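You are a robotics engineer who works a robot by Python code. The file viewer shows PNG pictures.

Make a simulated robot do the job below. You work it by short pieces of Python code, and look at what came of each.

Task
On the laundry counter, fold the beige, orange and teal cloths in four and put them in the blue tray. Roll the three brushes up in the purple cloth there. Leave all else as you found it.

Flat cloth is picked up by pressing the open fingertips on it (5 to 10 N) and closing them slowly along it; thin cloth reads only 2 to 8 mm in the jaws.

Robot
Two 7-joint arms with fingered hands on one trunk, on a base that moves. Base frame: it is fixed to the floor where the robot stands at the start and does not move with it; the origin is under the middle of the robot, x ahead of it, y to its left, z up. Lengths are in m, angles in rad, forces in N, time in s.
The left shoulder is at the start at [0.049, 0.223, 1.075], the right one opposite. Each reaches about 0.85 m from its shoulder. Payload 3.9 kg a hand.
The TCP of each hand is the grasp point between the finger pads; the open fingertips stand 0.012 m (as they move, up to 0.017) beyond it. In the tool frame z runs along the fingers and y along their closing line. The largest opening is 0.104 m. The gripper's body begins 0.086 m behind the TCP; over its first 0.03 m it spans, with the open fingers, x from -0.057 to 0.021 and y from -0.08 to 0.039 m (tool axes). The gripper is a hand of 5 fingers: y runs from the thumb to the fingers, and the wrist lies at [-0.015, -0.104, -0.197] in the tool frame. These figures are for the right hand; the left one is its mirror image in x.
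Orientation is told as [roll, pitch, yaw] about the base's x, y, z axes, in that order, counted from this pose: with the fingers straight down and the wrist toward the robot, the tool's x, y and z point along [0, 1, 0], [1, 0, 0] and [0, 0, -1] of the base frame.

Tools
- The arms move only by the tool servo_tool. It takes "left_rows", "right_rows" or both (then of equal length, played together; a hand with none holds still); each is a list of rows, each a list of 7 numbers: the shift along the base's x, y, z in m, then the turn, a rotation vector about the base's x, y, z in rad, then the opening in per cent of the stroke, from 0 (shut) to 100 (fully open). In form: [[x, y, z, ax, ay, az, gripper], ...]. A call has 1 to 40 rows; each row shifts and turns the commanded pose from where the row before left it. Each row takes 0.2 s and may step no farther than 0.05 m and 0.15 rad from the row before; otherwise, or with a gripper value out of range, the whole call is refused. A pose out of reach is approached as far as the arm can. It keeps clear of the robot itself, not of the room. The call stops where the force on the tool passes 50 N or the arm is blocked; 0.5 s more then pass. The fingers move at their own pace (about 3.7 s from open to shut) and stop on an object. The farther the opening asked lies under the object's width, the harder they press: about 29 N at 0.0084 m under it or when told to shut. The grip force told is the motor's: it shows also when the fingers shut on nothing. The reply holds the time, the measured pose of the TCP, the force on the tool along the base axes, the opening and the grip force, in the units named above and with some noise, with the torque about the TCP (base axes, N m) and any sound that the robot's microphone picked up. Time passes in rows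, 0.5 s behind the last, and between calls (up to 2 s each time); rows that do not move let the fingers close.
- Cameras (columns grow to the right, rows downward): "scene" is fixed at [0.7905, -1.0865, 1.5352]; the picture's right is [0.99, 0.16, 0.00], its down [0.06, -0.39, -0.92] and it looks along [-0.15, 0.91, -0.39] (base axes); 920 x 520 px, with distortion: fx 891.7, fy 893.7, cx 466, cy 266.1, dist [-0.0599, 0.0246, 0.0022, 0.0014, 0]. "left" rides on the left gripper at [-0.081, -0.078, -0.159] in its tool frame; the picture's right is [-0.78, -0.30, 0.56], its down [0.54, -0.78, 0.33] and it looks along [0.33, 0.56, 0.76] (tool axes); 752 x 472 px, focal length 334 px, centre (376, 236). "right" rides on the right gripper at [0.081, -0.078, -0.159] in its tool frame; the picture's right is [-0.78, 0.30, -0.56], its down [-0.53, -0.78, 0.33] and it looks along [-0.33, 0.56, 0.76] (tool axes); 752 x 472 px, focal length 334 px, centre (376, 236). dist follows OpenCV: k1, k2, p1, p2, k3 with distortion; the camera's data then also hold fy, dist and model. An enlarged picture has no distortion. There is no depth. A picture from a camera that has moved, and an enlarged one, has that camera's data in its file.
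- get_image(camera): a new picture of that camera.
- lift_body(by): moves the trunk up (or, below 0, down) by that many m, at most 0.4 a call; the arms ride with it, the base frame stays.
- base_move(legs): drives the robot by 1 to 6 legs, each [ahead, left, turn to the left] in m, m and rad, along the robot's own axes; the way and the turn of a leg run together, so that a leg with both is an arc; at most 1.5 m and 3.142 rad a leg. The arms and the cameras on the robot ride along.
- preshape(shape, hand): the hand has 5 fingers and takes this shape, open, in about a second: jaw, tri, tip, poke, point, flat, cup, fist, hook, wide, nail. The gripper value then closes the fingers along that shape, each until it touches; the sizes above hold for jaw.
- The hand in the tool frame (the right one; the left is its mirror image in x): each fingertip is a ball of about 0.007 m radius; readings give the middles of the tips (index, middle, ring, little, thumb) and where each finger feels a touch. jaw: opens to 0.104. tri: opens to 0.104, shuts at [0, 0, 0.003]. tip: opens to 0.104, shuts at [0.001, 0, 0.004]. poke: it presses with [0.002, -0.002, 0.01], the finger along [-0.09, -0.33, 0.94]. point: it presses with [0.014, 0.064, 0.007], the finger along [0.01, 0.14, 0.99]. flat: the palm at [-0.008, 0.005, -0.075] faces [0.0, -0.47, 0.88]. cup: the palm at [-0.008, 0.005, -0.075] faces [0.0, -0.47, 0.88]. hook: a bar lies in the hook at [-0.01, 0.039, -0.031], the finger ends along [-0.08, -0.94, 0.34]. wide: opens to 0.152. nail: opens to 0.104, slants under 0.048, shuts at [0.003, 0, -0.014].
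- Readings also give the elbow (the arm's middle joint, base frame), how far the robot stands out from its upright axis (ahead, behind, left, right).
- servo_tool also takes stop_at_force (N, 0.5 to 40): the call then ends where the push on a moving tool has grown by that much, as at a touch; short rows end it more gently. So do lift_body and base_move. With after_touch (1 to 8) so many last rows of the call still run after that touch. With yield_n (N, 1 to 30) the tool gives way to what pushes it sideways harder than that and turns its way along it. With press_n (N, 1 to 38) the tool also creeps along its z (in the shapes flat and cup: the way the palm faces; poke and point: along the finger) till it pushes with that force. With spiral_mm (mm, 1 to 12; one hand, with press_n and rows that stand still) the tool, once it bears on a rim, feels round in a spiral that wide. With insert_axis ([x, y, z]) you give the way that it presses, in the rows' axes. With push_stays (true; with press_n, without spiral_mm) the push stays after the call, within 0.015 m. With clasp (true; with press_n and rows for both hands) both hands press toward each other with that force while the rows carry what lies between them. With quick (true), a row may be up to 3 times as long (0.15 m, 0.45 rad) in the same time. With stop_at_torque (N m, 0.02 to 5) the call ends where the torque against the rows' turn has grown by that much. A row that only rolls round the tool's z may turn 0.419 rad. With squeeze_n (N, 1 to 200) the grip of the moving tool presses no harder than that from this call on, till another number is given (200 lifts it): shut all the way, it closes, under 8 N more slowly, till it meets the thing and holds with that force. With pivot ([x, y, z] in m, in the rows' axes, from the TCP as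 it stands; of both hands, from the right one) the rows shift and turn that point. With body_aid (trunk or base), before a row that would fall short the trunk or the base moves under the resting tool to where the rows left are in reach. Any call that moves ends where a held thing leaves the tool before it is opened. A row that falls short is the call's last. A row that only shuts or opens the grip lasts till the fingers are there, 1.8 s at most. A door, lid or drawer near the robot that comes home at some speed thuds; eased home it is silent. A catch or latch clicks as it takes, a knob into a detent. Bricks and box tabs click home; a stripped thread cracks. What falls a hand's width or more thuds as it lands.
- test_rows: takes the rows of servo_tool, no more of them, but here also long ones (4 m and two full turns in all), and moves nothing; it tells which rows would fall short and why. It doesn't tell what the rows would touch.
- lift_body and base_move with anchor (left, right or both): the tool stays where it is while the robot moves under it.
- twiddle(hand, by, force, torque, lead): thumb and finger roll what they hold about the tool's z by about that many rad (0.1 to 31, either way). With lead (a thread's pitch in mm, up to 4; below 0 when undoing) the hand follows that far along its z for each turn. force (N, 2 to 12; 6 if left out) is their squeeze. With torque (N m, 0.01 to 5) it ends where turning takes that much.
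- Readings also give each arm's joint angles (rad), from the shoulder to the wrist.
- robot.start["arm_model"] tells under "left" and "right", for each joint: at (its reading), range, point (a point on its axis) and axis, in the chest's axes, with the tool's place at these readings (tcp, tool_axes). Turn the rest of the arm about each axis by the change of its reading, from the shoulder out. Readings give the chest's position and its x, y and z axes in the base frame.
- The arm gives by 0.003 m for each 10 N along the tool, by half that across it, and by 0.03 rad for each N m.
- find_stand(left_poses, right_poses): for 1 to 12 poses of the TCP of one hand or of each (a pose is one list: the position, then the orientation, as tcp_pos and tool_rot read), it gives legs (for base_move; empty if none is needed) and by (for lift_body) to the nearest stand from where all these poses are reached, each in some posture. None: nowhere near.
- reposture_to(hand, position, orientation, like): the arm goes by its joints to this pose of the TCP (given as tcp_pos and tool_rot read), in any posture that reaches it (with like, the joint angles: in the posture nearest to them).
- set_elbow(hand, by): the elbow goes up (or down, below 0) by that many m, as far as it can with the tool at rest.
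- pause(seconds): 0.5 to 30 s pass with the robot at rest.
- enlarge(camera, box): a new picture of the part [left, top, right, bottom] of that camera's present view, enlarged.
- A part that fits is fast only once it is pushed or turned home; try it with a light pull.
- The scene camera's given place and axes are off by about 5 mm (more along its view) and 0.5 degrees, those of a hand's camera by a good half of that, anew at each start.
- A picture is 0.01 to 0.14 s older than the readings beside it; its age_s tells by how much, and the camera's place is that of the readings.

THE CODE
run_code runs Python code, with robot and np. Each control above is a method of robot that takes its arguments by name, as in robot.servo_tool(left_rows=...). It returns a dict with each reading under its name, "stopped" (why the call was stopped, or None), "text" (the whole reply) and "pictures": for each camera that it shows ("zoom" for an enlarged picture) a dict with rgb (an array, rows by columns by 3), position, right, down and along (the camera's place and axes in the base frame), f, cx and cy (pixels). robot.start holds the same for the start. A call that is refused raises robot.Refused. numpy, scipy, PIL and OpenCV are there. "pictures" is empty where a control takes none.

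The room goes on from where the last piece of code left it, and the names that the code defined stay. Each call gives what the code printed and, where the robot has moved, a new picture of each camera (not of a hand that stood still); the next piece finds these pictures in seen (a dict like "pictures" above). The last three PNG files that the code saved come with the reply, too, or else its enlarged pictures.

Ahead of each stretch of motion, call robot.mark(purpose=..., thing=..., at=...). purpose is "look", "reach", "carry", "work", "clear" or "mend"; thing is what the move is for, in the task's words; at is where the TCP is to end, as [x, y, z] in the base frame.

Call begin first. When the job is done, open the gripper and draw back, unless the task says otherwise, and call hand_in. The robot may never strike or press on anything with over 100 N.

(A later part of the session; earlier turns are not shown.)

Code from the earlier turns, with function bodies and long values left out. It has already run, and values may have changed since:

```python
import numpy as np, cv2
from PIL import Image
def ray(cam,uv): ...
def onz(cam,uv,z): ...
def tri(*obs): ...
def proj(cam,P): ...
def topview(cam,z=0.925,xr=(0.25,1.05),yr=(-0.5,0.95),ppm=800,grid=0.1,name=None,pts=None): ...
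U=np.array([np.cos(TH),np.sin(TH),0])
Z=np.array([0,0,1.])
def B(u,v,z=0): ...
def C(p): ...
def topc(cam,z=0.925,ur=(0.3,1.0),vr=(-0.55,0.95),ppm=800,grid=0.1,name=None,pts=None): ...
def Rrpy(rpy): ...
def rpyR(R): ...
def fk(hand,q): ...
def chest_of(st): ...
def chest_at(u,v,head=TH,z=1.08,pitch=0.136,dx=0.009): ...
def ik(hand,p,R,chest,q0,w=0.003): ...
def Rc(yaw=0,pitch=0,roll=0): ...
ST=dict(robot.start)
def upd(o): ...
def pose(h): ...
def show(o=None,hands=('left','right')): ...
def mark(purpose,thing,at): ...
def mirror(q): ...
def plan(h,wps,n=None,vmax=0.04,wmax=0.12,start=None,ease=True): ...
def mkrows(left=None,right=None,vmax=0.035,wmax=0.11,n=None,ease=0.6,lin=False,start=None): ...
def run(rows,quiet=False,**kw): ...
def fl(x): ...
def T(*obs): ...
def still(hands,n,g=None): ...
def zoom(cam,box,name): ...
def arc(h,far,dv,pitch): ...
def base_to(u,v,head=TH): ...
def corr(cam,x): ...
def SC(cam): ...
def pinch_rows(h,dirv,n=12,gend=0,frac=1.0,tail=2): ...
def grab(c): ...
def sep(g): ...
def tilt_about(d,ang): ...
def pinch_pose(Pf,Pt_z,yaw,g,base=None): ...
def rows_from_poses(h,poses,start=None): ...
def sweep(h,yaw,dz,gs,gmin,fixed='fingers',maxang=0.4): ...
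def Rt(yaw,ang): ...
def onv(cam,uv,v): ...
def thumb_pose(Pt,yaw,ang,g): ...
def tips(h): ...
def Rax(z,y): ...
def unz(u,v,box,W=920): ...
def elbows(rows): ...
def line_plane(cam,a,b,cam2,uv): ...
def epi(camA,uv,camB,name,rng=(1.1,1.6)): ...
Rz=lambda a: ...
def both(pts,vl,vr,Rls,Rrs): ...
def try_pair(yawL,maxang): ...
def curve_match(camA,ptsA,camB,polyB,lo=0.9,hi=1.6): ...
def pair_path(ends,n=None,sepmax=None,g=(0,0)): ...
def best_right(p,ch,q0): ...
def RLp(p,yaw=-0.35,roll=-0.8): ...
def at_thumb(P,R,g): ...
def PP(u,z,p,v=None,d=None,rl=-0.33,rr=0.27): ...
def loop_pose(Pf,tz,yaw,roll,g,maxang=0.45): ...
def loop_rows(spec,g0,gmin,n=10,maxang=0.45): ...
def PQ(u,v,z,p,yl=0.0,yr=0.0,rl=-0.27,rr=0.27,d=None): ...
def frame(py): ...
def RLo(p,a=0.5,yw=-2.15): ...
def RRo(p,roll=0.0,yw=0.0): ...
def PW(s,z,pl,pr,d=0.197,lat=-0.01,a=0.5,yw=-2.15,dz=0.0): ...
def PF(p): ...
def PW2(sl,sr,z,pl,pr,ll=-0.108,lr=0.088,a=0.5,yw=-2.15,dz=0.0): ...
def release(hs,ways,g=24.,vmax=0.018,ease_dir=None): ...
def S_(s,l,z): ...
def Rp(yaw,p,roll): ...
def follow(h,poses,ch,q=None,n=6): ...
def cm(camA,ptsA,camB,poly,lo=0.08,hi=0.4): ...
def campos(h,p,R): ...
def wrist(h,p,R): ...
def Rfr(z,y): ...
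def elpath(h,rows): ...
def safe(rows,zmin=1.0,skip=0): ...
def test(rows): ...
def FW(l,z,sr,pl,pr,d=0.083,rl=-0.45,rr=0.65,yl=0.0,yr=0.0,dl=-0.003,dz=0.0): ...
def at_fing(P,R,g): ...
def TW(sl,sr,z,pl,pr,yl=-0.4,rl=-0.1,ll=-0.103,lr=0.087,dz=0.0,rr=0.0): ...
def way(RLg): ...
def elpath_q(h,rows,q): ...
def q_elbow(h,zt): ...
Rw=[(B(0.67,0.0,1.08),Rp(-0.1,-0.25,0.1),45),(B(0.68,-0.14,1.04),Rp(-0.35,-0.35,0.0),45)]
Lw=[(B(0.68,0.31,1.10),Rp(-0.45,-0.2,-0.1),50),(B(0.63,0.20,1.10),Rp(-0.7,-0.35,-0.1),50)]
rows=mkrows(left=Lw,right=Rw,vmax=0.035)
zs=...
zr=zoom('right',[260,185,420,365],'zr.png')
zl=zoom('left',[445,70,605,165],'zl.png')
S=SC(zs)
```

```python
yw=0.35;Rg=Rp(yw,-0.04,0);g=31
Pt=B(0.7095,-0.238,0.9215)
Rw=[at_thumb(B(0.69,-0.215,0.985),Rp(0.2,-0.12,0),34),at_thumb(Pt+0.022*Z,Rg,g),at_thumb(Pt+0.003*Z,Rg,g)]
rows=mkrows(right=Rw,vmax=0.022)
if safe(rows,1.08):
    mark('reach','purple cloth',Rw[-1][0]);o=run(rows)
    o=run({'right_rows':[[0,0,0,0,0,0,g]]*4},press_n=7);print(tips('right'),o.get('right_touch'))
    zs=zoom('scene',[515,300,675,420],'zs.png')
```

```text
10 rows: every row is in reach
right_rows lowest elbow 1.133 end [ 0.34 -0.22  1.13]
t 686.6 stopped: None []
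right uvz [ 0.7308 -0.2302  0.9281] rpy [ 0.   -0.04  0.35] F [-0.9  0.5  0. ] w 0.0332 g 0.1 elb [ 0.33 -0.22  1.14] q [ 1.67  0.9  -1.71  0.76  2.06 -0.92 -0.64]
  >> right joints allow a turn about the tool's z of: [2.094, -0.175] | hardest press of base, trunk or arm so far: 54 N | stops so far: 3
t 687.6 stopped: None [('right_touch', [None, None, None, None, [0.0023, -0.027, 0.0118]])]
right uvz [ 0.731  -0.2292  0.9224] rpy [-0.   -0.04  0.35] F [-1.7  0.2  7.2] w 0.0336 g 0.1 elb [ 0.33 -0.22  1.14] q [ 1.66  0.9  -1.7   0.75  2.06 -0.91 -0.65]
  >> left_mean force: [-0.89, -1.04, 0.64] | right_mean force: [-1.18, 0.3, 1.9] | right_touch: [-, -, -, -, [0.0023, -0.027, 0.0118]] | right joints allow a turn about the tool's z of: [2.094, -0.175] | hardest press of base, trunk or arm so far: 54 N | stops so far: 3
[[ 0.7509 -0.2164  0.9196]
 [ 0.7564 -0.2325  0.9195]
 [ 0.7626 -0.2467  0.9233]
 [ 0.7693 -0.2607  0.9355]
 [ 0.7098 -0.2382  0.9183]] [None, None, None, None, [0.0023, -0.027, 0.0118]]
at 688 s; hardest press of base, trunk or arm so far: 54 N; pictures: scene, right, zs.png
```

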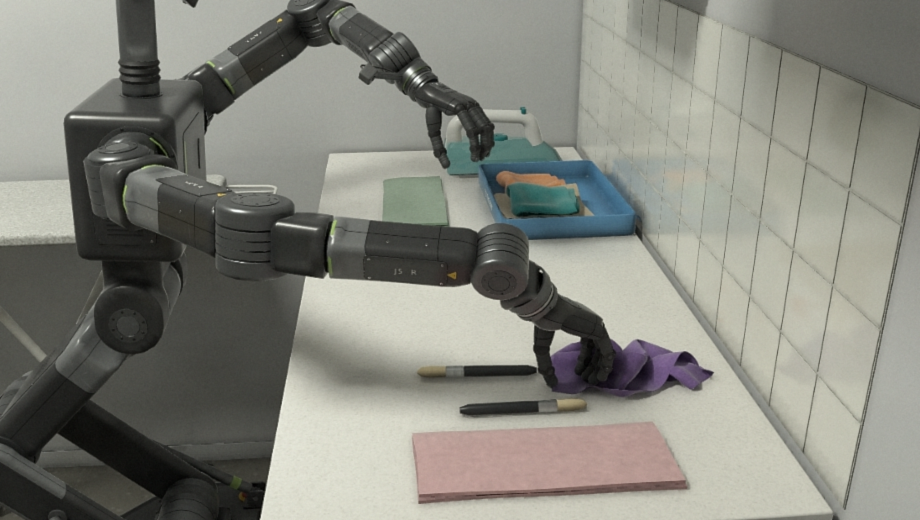

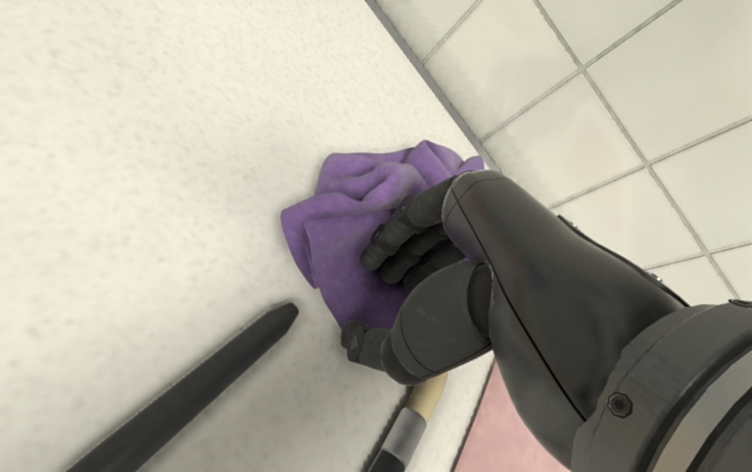

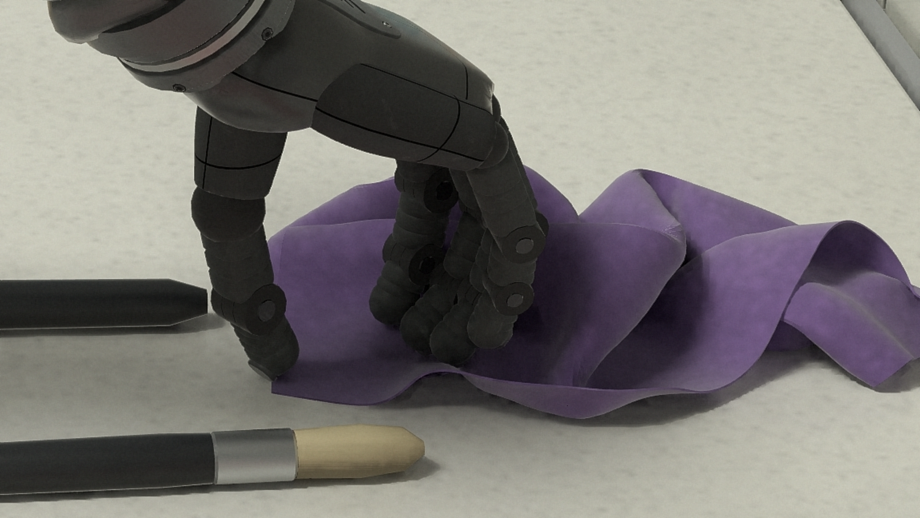

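```python
p,R=pose('right');d=B(np.cos(yw),np.sin(yw),0);ax=B(-np.sin(yw),np.cos(yw),0)
rows=pinch_rows('right',d,n=10,frac=0.6,tail=2)
rows['right_rows']=[[0,0,0,*fl(0.05*ax),31.0],[0,0,0,0,0,0,31.0]]+rows['right_rows']
mark('work','purple cloth',p+0.007*d)
o=run(rows,press_n=7,squeeze_n=14);print(tips('right'))
zs=zoom('scene',[515,300,675,420],'zs.png');zr=zoom('right',[270,190,450,380],'zr.png')
```

```text
t 691.7 stopped: None []
right uvz [ 0.7385 -0.2262  0.9208] rpy [ 0.   -0.    0.35] F [0.1 0.2 8. ] w 0.0064 g 14.0 elb [ 0.35 -0.2   1.14] q [ 1.65  0.83 -1.7   0.64  2.06 -0.96 -0.68]
  >> left_mean force: [-0.62, -0.77, 0.32] | right_mean force: [-1.03, 0.73, 6.83] | right joints allow a turn about the tool's z of: [1.92, -0.175] | hardest press of base, trunk or arm so far: 54 N | stops so far: 3
[[ 0.7431 -0.2179  0.9181]
 [ 0.7486 -0.2341  0.9181]
 [ 0.7533 -0.2499  0.9212]
 [ 0.7607 -0.2634  0.9322]
 [ 0.7371 -0.2281  0.9206]]
at 692 s; hardest press of base, trunk or arm so far: 54 N; pictures: scene, right, zs.png, zr.png
```

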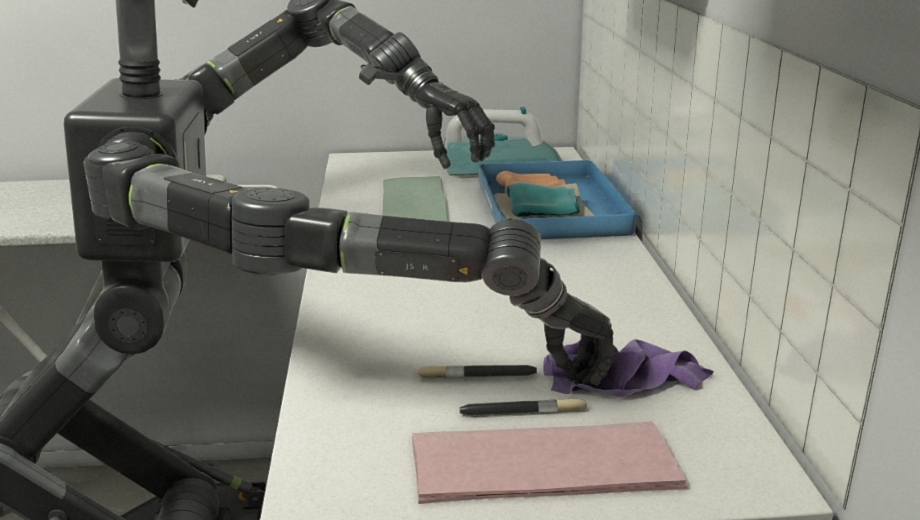

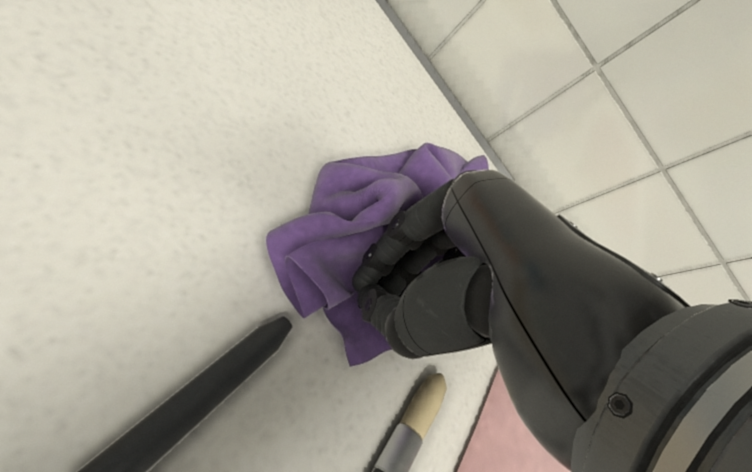

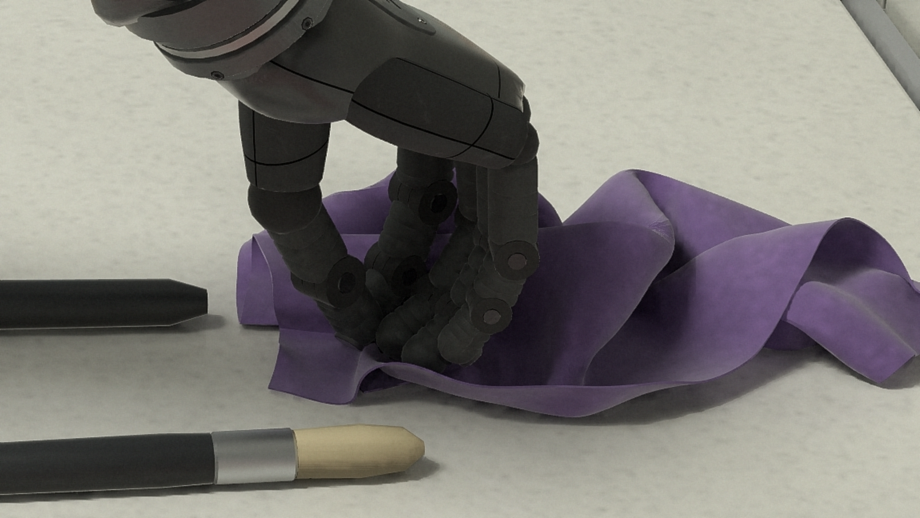

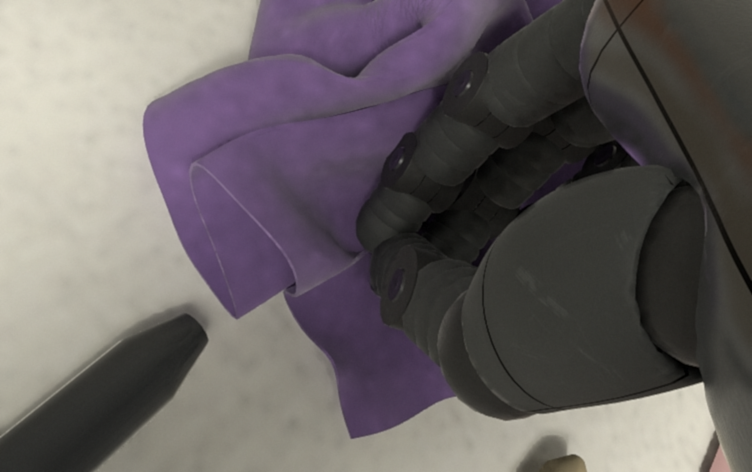

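```python
p,R=pose('right')
Rw=[(p+B(0,0.0,0.025),R,0),(p+B(-0.002,0.015,0.07),Rp(yw,-0.1,0),0)]
rows=mkrows(right=Rw,vmax=0.012)
if safe(rows,1.08):
    mark('work','purple cloth',Rw[-1][0]);o=run(rows)
    zs=zoom('scene',[515,260,725,420],'zs.png')
```

```text
7 rows: every row is in reach
right_rows lowest elbow 1.139 end [ 0.33 -0.22  1.16]
t 693.0 stopped: stopped in row 4 (right hand): the held thing left the tool; the commanded pose is now the measured one []
right uvz [ 0.7373 -0.2257  0.9527] rpy [-0.   -0.01  0.35] F [-0.8  0.8 -0.5] w 0.0 g 9.7 elb [ 0.34 -0.2   1.15] q [ 1.71  0.85 -1.69  0.68  2.02 -1.   -0.62]
  >> right joints allow a turn about the tool's z of: [1.92, -0.175] | hardest press of base, trunk or arm so far: 54 N | stops so far: 3 | stopped in row 4 (right hand): the held thing left the tool; the commanded pose is now the measured one
at 693 s; hardest press of base, trunk or arm so far: 54 N; pictures: scene, right, zs.png
```

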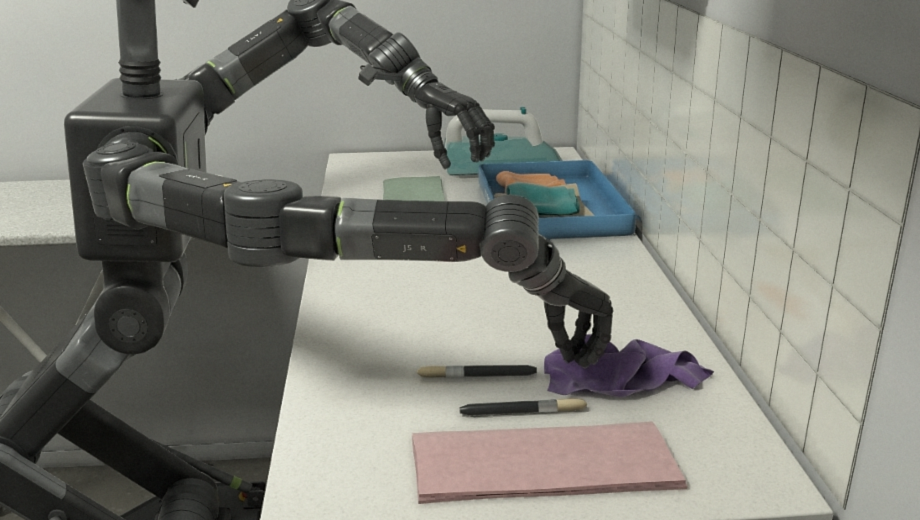

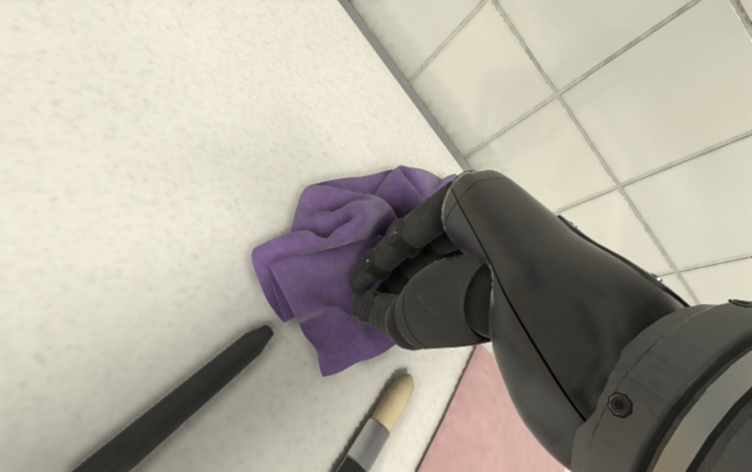

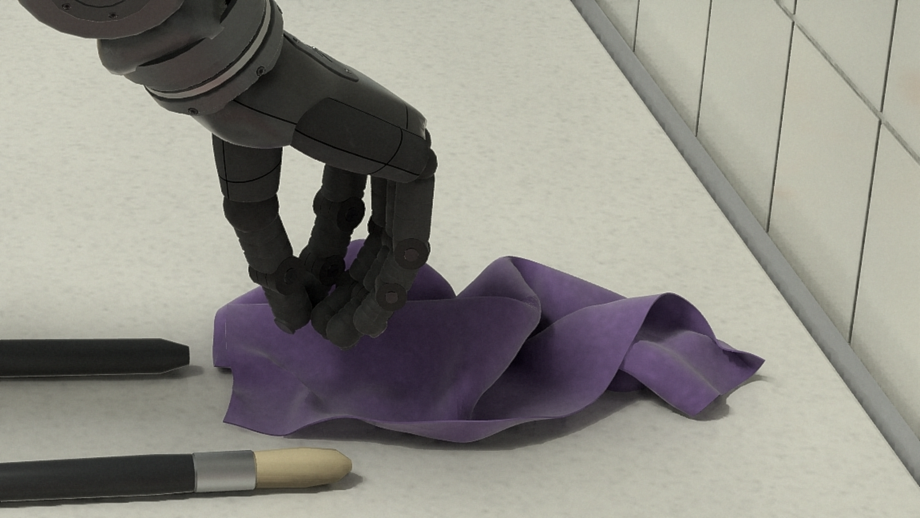

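```python
import inspect
import linecache
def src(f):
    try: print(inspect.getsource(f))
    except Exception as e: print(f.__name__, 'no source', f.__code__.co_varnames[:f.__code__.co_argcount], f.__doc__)
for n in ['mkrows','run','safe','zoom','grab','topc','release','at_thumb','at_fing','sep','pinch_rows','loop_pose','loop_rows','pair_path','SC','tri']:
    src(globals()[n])
show()
```

```text
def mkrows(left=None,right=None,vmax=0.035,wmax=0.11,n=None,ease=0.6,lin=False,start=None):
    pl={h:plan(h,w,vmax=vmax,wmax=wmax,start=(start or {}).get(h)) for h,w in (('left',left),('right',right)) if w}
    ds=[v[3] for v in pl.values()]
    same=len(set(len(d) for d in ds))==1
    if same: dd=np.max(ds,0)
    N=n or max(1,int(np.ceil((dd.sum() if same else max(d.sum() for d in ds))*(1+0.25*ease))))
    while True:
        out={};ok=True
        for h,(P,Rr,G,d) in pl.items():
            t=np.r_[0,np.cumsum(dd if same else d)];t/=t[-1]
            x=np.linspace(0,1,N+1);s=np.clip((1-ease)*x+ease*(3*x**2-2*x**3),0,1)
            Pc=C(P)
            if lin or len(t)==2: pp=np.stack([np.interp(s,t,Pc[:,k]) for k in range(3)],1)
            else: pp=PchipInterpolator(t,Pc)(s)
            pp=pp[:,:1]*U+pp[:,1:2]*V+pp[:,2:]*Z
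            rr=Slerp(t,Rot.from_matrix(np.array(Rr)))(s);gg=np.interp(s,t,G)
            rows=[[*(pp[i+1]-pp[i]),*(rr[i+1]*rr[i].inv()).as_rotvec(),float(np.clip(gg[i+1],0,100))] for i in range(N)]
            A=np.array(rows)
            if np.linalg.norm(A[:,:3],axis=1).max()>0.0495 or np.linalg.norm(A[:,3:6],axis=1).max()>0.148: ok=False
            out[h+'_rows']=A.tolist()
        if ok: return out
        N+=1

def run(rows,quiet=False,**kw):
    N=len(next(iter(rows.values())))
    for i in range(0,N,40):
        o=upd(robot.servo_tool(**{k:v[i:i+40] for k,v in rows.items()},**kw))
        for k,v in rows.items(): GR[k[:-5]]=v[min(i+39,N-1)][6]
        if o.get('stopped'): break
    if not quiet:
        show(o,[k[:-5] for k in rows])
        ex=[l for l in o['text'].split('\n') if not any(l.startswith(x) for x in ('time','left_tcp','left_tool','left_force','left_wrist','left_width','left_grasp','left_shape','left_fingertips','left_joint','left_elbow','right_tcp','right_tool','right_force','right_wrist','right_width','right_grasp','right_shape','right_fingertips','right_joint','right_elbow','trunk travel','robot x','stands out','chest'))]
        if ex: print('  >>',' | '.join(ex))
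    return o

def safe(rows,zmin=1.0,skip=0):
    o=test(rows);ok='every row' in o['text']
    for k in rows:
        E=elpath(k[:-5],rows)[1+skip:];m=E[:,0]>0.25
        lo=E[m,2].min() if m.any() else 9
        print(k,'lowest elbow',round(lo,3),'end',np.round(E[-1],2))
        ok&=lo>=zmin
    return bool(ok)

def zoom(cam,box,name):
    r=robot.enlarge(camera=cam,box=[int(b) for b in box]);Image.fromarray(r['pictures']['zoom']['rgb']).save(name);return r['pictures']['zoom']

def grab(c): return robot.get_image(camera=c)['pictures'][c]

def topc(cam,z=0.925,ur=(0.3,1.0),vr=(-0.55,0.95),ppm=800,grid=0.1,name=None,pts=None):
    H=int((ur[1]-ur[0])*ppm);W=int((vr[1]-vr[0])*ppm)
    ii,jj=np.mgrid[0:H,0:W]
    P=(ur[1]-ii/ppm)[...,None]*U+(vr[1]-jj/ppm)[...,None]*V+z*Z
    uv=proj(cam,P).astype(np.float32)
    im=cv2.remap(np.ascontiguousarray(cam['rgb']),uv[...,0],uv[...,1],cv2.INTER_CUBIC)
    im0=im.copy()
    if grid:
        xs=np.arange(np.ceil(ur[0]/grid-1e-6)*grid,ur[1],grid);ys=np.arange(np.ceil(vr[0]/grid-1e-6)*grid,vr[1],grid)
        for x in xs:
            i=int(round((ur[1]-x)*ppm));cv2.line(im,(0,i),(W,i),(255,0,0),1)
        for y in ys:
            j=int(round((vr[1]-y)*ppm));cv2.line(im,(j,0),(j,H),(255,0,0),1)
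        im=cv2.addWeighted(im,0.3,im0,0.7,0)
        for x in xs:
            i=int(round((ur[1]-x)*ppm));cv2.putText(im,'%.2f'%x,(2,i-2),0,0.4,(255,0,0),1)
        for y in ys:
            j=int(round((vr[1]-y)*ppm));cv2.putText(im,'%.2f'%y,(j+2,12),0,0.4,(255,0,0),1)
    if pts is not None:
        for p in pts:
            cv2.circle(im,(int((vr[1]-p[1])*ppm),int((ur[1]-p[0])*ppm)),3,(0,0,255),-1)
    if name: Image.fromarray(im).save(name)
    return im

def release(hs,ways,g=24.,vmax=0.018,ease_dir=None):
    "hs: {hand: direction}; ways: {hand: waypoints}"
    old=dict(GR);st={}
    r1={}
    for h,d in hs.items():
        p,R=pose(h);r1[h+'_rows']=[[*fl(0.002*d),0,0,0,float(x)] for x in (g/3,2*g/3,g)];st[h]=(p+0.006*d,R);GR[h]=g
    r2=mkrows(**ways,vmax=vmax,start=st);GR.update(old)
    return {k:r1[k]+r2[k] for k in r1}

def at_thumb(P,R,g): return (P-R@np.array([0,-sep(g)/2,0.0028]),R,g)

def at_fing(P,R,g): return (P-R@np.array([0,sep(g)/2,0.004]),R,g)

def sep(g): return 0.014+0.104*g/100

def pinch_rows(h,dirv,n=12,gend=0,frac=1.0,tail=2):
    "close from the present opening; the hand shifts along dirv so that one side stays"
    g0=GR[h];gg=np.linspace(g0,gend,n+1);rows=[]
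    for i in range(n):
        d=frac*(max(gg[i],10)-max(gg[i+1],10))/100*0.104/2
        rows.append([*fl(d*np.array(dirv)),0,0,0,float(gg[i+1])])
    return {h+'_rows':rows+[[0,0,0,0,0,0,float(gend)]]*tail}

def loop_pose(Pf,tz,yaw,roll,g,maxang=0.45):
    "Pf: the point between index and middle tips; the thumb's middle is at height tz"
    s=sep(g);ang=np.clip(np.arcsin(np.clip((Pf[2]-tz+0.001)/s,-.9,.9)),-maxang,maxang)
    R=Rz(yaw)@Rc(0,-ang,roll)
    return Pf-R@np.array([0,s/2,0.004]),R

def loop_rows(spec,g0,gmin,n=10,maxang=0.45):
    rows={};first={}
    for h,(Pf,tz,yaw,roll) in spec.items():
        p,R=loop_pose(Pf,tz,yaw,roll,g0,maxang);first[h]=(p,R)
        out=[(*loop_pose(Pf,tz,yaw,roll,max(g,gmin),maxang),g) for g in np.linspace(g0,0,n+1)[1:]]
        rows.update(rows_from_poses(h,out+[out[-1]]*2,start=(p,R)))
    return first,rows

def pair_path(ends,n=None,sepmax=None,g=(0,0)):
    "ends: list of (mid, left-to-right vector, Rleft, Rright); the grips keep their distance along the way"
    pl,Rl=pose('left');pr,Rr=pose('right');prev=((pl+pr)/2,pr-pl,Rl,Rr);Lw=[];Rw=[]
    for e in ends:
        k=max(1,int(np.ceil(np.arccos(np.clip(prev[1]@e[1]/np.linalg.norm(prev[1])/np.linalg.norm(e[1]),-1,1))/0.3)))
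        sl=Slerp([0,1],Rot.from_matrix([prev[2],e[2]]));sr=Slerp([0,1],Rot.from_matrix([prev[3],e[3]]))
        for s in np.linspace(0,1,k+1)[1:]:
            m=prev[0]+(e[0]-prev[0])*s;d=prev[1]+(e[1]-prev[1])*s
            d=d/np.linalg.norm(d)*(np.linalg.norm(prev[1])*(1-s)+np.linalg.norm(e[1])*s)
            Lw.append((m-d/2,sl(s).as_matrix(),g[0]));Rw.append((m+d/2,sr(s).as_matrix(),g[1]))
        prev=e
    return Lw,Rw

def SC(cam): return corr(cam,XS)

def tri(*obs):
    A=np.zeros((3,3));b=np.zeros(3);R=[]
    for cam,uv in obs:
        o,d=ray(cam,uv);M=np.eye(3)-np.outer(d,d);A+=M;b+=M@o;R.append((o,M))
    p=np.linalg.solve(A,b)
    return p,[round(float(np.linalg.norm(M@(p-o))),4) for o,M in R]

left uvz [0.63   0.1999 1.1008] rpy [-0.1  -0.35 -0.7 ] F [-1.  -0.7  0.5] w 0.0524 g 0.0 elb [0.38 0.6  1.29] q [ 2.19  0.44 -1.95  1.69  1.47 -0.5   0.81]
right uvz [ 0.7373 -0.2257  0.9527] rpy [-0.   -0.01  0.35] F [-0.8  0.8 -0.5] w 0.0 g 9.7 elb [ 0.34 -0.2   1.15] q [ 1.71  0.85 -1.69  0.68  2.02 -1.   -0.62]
at 693 s; hardest press of base, trunk or arm so far: 54 N; pictures: none, as the robot has not moved
```

```python
s=grab('scene');r=grab('right');l=grab('left')
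Image.fromarray(s['rgb']).save('s.png')
Image.fromarray(r['rgb']).resize((1504,944),Image.LANCZOS).save('r.png')
sc=SC(s)
print(proj(sc,B(0.8,-0.22,0.92)))
c=proj(sc,B(0.8,-0.22,0.92))
zs=zoom('scene',[c[0]-150,c[1]-85,c[0]+150,c[1]+85],'zs.png')
```

```text
[620.02096501 372.61214086]
at 693 s; hardest press of base, trunk or arm so far: 54 N; pictures: s.png, r.png, zs.png
```

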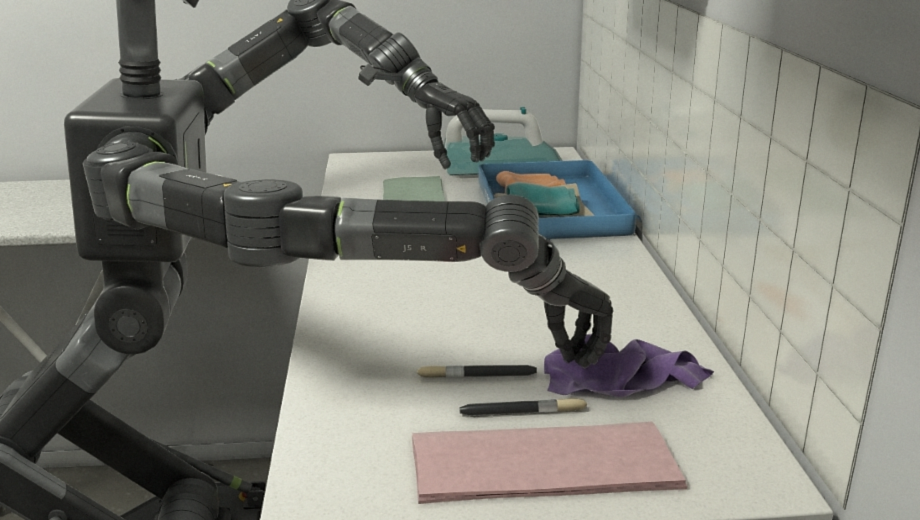

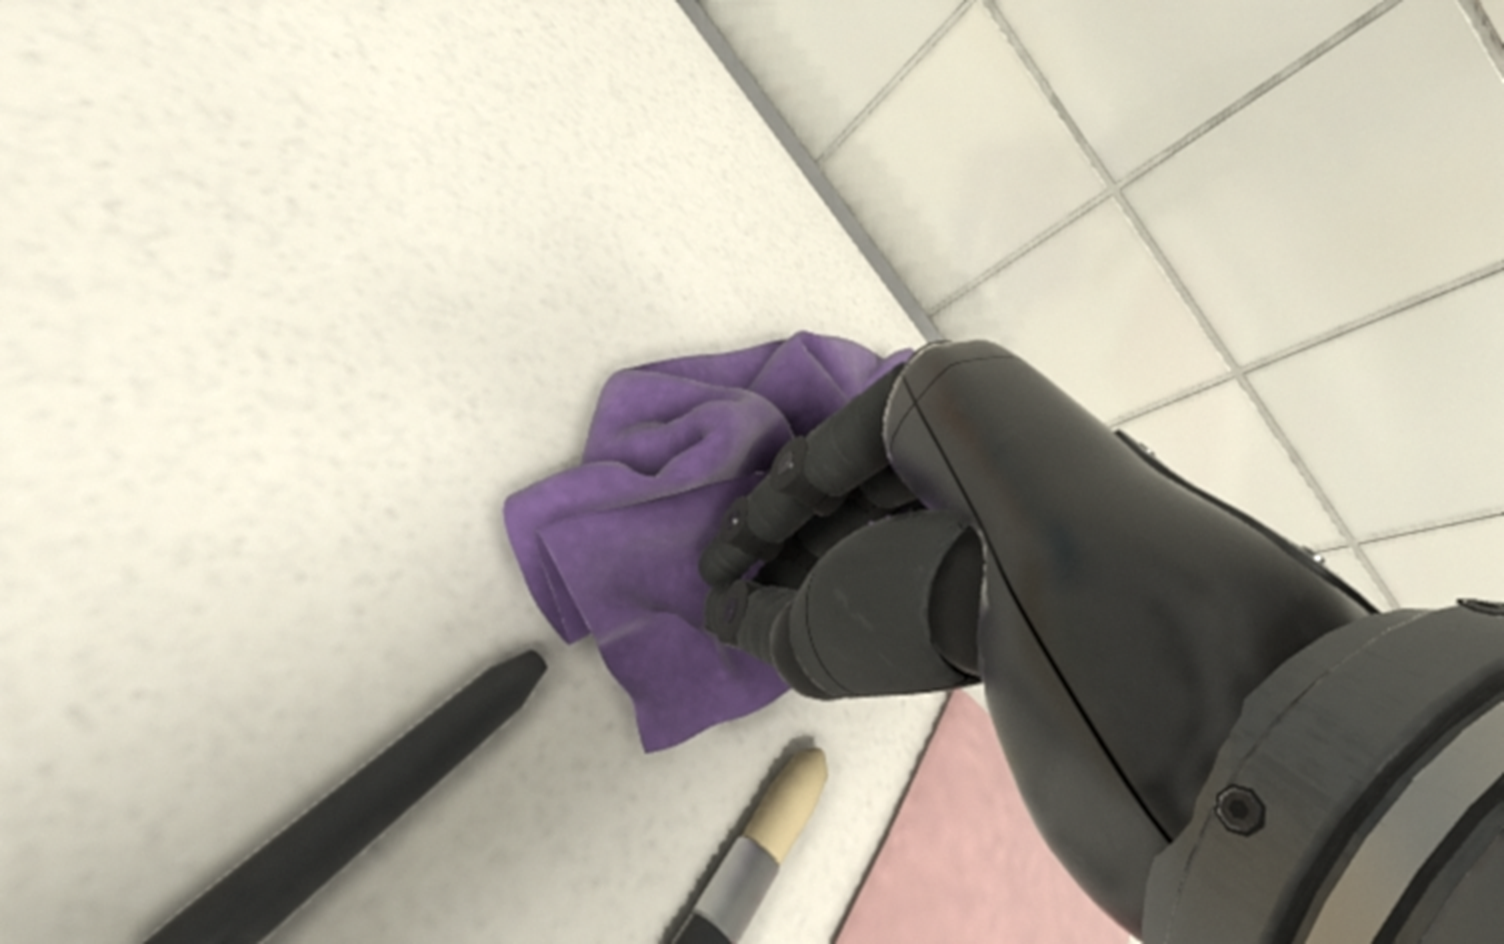

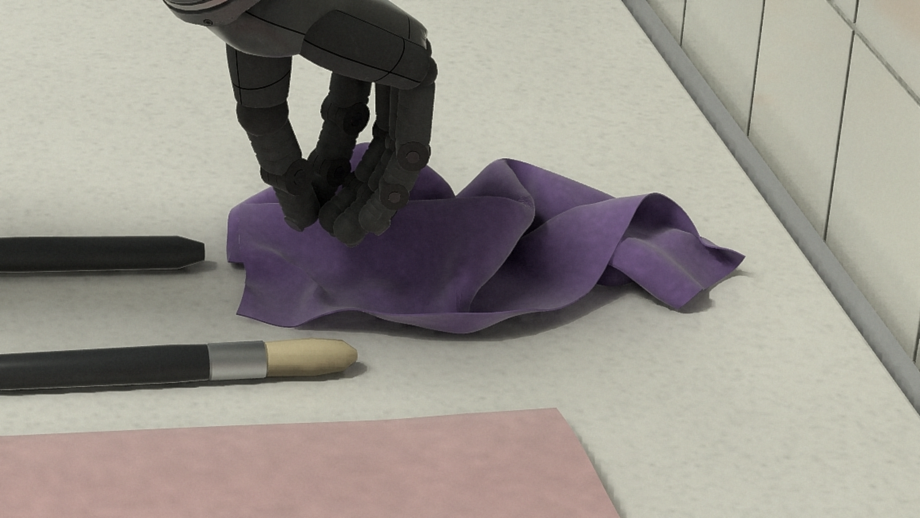

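```python
zr=zoom('right',[230,150,480,400],'zr.png')
c=proj(sc,B(0.88,-0.22,0.92))
zs2=zoom('scene',[c[0]-77,c[1]-43,c[0]+77,c[1]+43],'zs2.png')
c=proj(sc,B(0.74,-0.22,0.92))
zs3=zoom('scene',[c[0]-77,c[1]-43,c[0]+77,c[1]+43],'zs3.png')
print(zr['rgb'].shape)
```

```text
(472, 752, 3)
at 693 s; hardest press of base, trunk or arm so far: 54 N; pictures: zr.png, zs2.png, zs3.png
```

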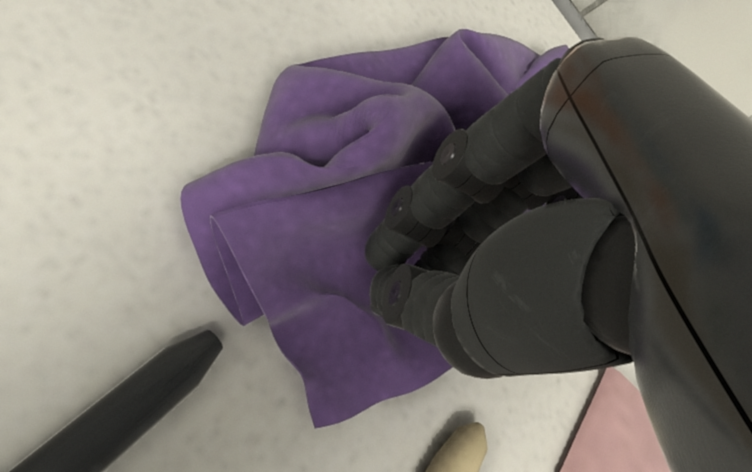

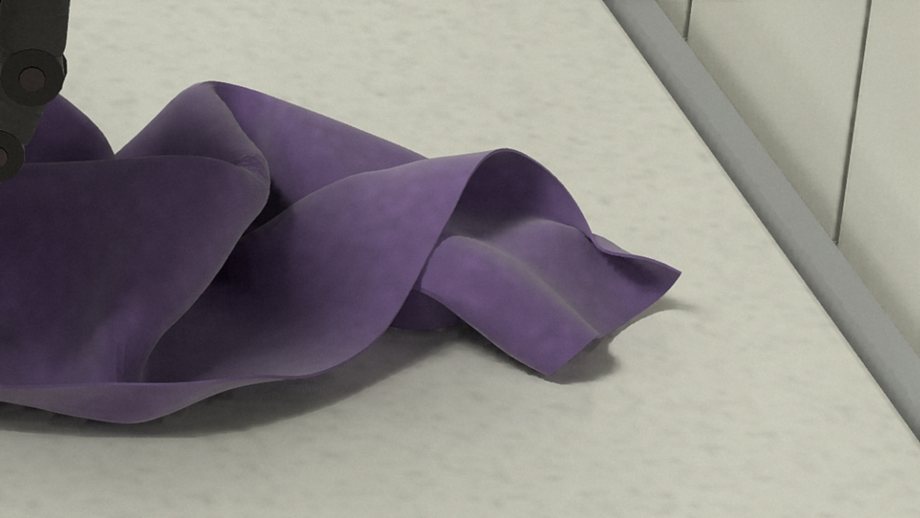

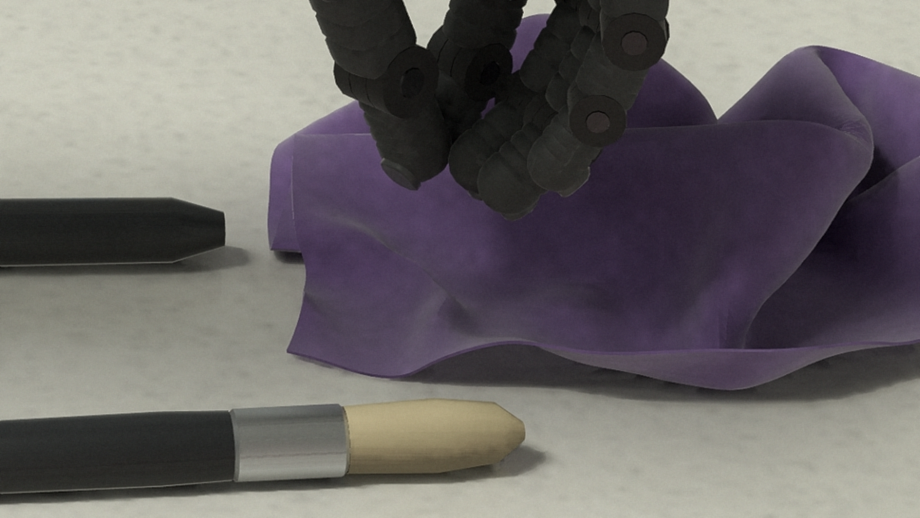

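```python
z3=SC(zs3)
for nm,a,b in [('corner',(316,428),(288,351)),('ridge front',(211,215),(293,136)),('lower fold',(245,324),(271,250))]:
    p,e=tri((zr,a),(z3,b));print(nm,np.round(C(p),4),e)
print('corner on z',np.round(C(onz(zr,(316,428),0.9115)),4),np.round(C(onz(z3,(288,351),0.9115)),4))
for px in [(350,415),(400,395),(445,370),(300,385),(275,335),(320,295),(360,305)]:
    print(px,np.round(C(onz(zr,px,0.913)),4))
print('brush2 tip',np.round(C(tri((zr,(478,424)),(z3,(524,432)))[0]),4))
print('brush1 end',np.round(C(tri((zr,(216,338)),(z3,(224,228)))[0]),4))
print(tips('right'));print(ST['left_fingertips'] if 'left_fingertips' in ST else [k for k in ST])
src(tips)
topc(r,z=0.913,ur=(0.62,0.95),vr=(-0.36,-0.08),ppm=2600,grid=0.02,name='t.png');
```

```text
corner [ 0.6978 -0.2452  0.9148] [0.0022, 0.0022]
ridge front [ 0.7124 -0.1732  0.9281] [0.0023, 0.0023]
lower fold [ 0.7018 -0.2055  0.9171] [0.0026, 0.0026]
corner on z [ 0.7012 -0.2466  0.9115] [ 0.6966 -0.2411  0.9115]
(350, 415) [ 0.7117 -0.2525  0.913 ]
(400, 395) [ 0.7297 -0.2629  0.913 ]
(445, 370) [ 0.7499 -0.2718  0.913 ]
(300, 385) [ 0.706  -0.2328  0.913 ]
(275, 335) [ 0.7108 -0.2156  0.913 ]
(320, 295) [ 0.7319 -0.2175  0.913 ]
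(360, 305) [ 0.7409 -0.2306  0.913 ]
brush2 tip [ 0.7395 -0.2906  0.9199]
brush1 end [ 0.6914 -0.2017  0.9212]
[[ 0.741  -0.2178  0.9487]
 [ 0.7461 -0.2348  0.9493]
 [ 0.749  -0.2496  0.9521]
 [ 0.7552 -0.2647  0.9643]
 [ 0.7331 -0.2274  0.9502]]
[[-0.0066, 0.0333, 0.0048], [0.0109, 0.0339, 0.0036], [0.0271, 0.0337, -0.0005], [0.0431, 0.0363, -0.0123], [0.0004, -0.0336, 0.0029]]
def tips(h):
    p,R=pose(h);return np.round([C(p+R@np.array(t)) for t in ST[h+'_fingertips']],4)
at 693 s; hardest press of base, trunk or arm so far: 54 N; pictures: t.png
```

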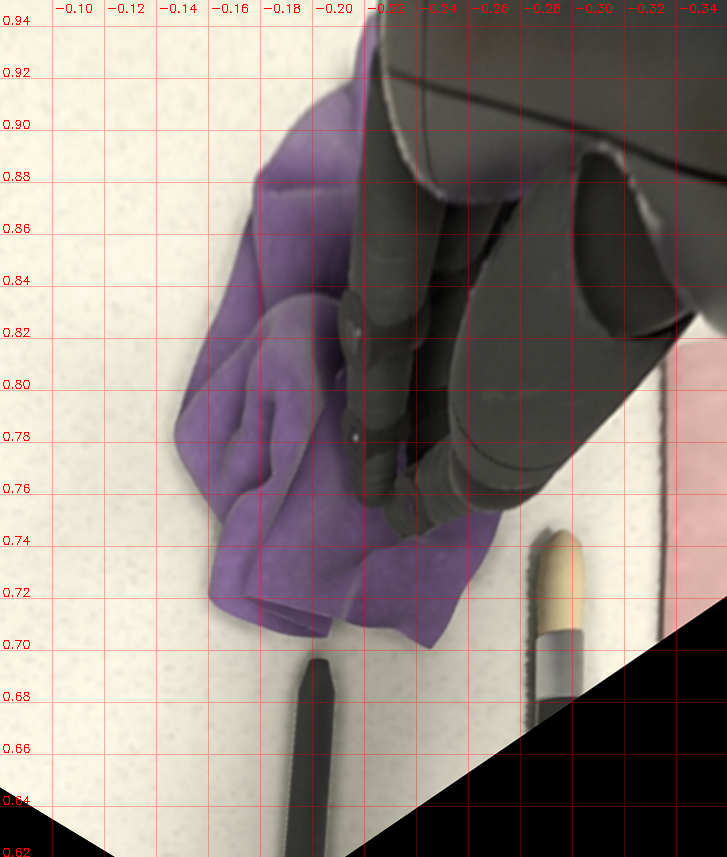

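```python
def Rpin(g,yaw=0.05,extra=0.001,roll=0.05): return Rp(yaw,-np.arcsin(min(0.16,(0.0016+extra)/sep(g))),roll)
g0=46
Rg=Rpin(g0);PT=B(0.713,-0.240,0.9225)
w=[(*at_thumb(PT+0.016*Z+0.008*U,Rg,g0)[:2],g0),at_thumb(PT,Rg,g0)]
mark('mend','purple cloth',w[-1][0])
rows=mkrows(right=w,vmax=0.005,ease=0.4)
rows['right_rows']=[r_[:6]+[g0] for r_ in rows['right_rows']]
print(len(rows['right_rows']))
if safe(rows,1.06):
    o=run(rows)
    F0=np.array(ST['right_force']);print([k for k in ST if 'right' in k])
    print(tips('right'))
```

```text
9
9 rows: every row is in reach
right_rows lowest elbow 1.144 end [ 0.33 -0.22  1.14]
t 695.3 stopped: None []
right uvz [ 0.7444 -0.2387  0.9261] rpy [ 0.05 -0.04  0.05] F [-1.   0.9 -0.1] w 0.0472 g 0.1 elb [ 0.33 -0.22  1.14] q [ 1.69  0.9  -1.75  0.8   1.88 -0.82 -0.22]
  >> right joints allow a turn about the tool's z of: [1.571, -0.349] | hardest press of base, trunk or arm so far: 54 N | stops so far: 3
['right_tcp_pos', 'right_tool_rot', 'right_force', 'right_wrist_torque', 'right_width', 'right_grasp_force', 'right_shape', 'right_fingertips', 'right_joint angles', 'right_elbow', "right joints allow a turn about the tool's z of", 'right_mean force', 'stopped in row 7 (right hand)', 'right_touch', 'right hand out of reach, approached as far as the arm can', 'stopped in row 10 (right hand)', 'stopped in row 6 (right hand)', 'stopped in row 4 (right hand)']
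[[ 0.7748 -0.2305  0.9236]
 [ 0.7759 -0.2482  0.9231]
 [ 0.7768 -0.2649  0.9261]
 [ 0.78   -0.281   0.9371]
 [ 0.7123 -0.24    0.9215]]
at 695 s; hardest press of base, trunk or arm so far: 54 N; pictures: scene, right
```

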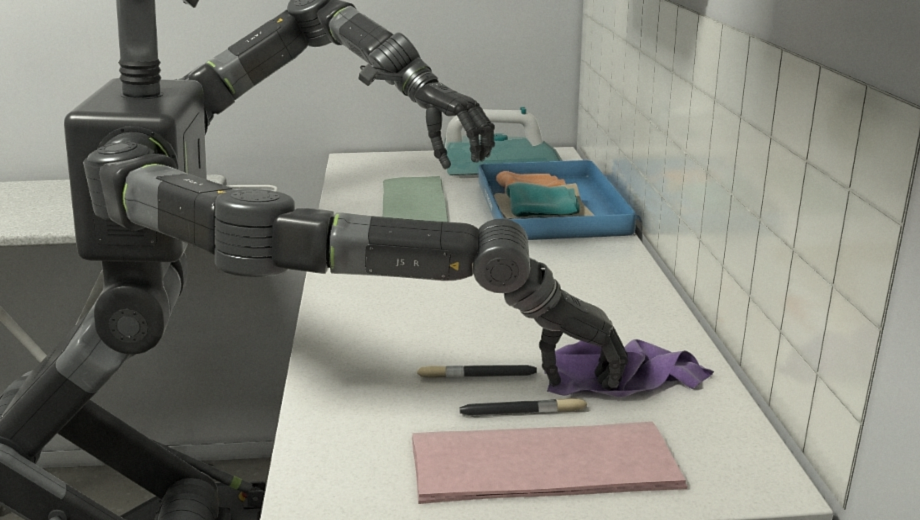

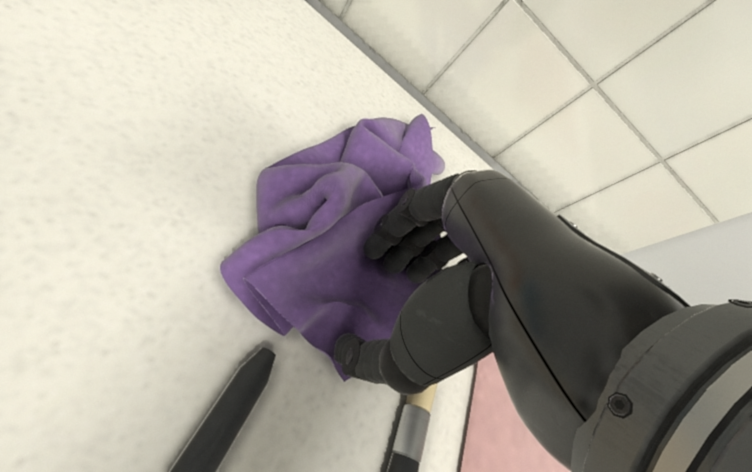

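```python
F0=np.array(ST['right_force']);T0=np.array(ST['right_wrist_torque']);print(F0,T0)
def share(h,F0,T0):
    p,R=pose(h);F=np.array(ST[h+'_force'])-F0;Tq=np.array(ST[h+'_wrist_torque'])-T0
    f=R.T@F;t=R.T@Tq
    # contact at tool z=+0.011: t = r x f
    y=(t[0]+0.011*f[1])/f[2];x=(0.011*f[0]-t[1])/f[2]
    print('dF',np.round(C(F),1),'centre of load x,y',round(x,4),round(y,4),'touch',ST.get(h+'_touch'))
mark('mend','purple cloth',pose('right')[0])
o=run({'right_rows':[[0,0,0,0,0,0,46.]]*4},press_n=8)
share('right',F0,T0);print(tips('right'))
zs=zoom('scene',[c[0]-77,c[1]-43,c[0]+77,c[1]+43],'zs3.png')
```

```text
[-1.2  0.6 -0.1] [-0.07 -0.16 -0.09]
t 696.4 stopped: None [('right_touch', [None, None, None, None, [0.0026, -0.0362, 0.0117]])]
right uvz [ 0.7446 -0.238   0.9227] rpy [ 0.05 -0.04  0.05] F [-1.4  0.3  9.5] w 0.048 g 0.1 elb [ 0.34 -0.21  1.14] q [ 1.67  0.89 -1.74  0.78  1.89 -0.82 -0.24]
  >> left_mean force: [-0.8, -1.02, 0.55] | right_mean force: [-1.46, 0.17, 4.14] | right_touch: [-, -, -, -, [0.0026, -0.0362, 0.0117]] | right joints allow a turn about the tool's z of: [1.571, -0.349] | hardest press of base, trunk or arm so far: 54 N | stops so far: 3
dF [-0.4 -0.6  9.6] centre of load x,y -0.0028 -0.0358 touch [None, None, None, None, [0.0026, -0.0362, 0.0117]]
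[[ 0.7751 -0.2298  0.9201]
 [ 0.7762 -0.2476  0.9196]
 [ 0.7771 -0.2642  0.9226]
 [ 0.7803 -0.2804  0.9336]
 [ 0.7128 -0.2404  0.9176]]
at 696 s; hardest press of base, trunk or arm so far: 54 N; pictures: scene, right, zs3.png
```

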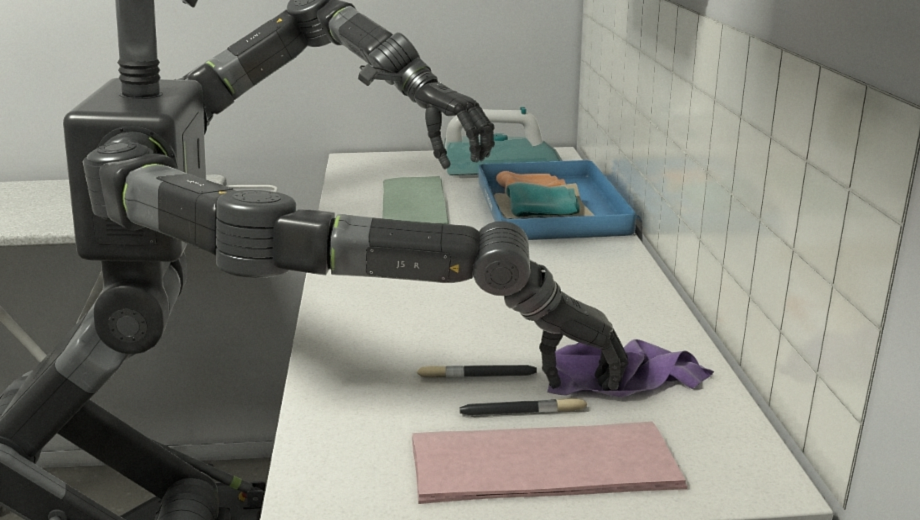

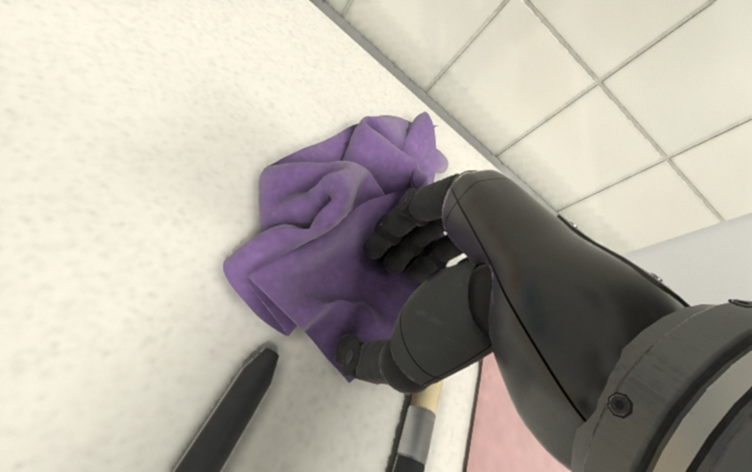

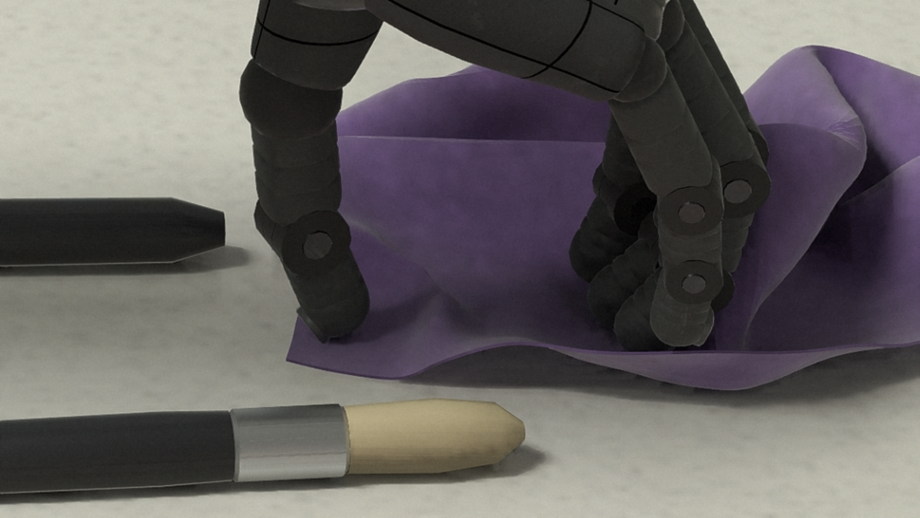

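```python
p,R=pose('right');d=R[:,1].copy();d[2]=0;d/=np.linalg.norm(d);ax=np.cross(Z,d)
rows=pinch_rows('right',d,n=7,gend=24,frac=0.6,tail=0)
A=np.array(rows['right_rows'])
A[0,3:6]+=0.012*ax;A[1,3:6]+=0.008*ax
A[2:,2]-=0.0001
rows={'right_rows':A.tolist()}
o=run(rows,press_n=8,squeeze_n=16)
share('right',F0,T0);print(tips('right'));print(ST['right_fingertips'])
zs=zoom('scene',[c[0]-77,c[1]-43,c[0]+77,c[1]+43],'zs3.png')
```

```text
t 699.7 stopped: None []
right uvz [ 0.7515 -0.237   0.9197] rpy [ 0.05 -0.03  0.05] F [-0.8  0.9  7. ] w 0.0212 g 3.3 elb [ 0.35 -0.2   1.14] q [ 1.66  0.85 -1.73  0.71  1.91 -0.84 -0.27]
  >> right joints allow a turn about the tool's z of: [1.396, -0.175] | hardest press of base, trunk or arm so far: 54 N | stops so far: 3
dF [0.2 0.  7.1] centre of load x,y -0.0072 0.0107 touch [None, None, None, None, [0.0026, -0.0362, 0.0117]]
[[ 0.7636 -0.2304  0.9175]
 [ 0.7687 -0.2471  0.9168]
 [ 0.7666 -0.2628  0.9176]
 [ 0.7692 -0.2792  0.9302]
 [ 0.7424 -0.2366  0.9195]]
[[0.0059, 0.0123, 0.0029], [-0.0111, 0.0166, 0.0028], [-0.0266, 0.0137, 0.0011], [-0.0424, 0.0159, -0.0123], [0.0009, -0.0091, 0.0]]
at 700 s; hardest press of base, trunk or arm so far: 54 N; pictures: scene, right, zs3.png
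```

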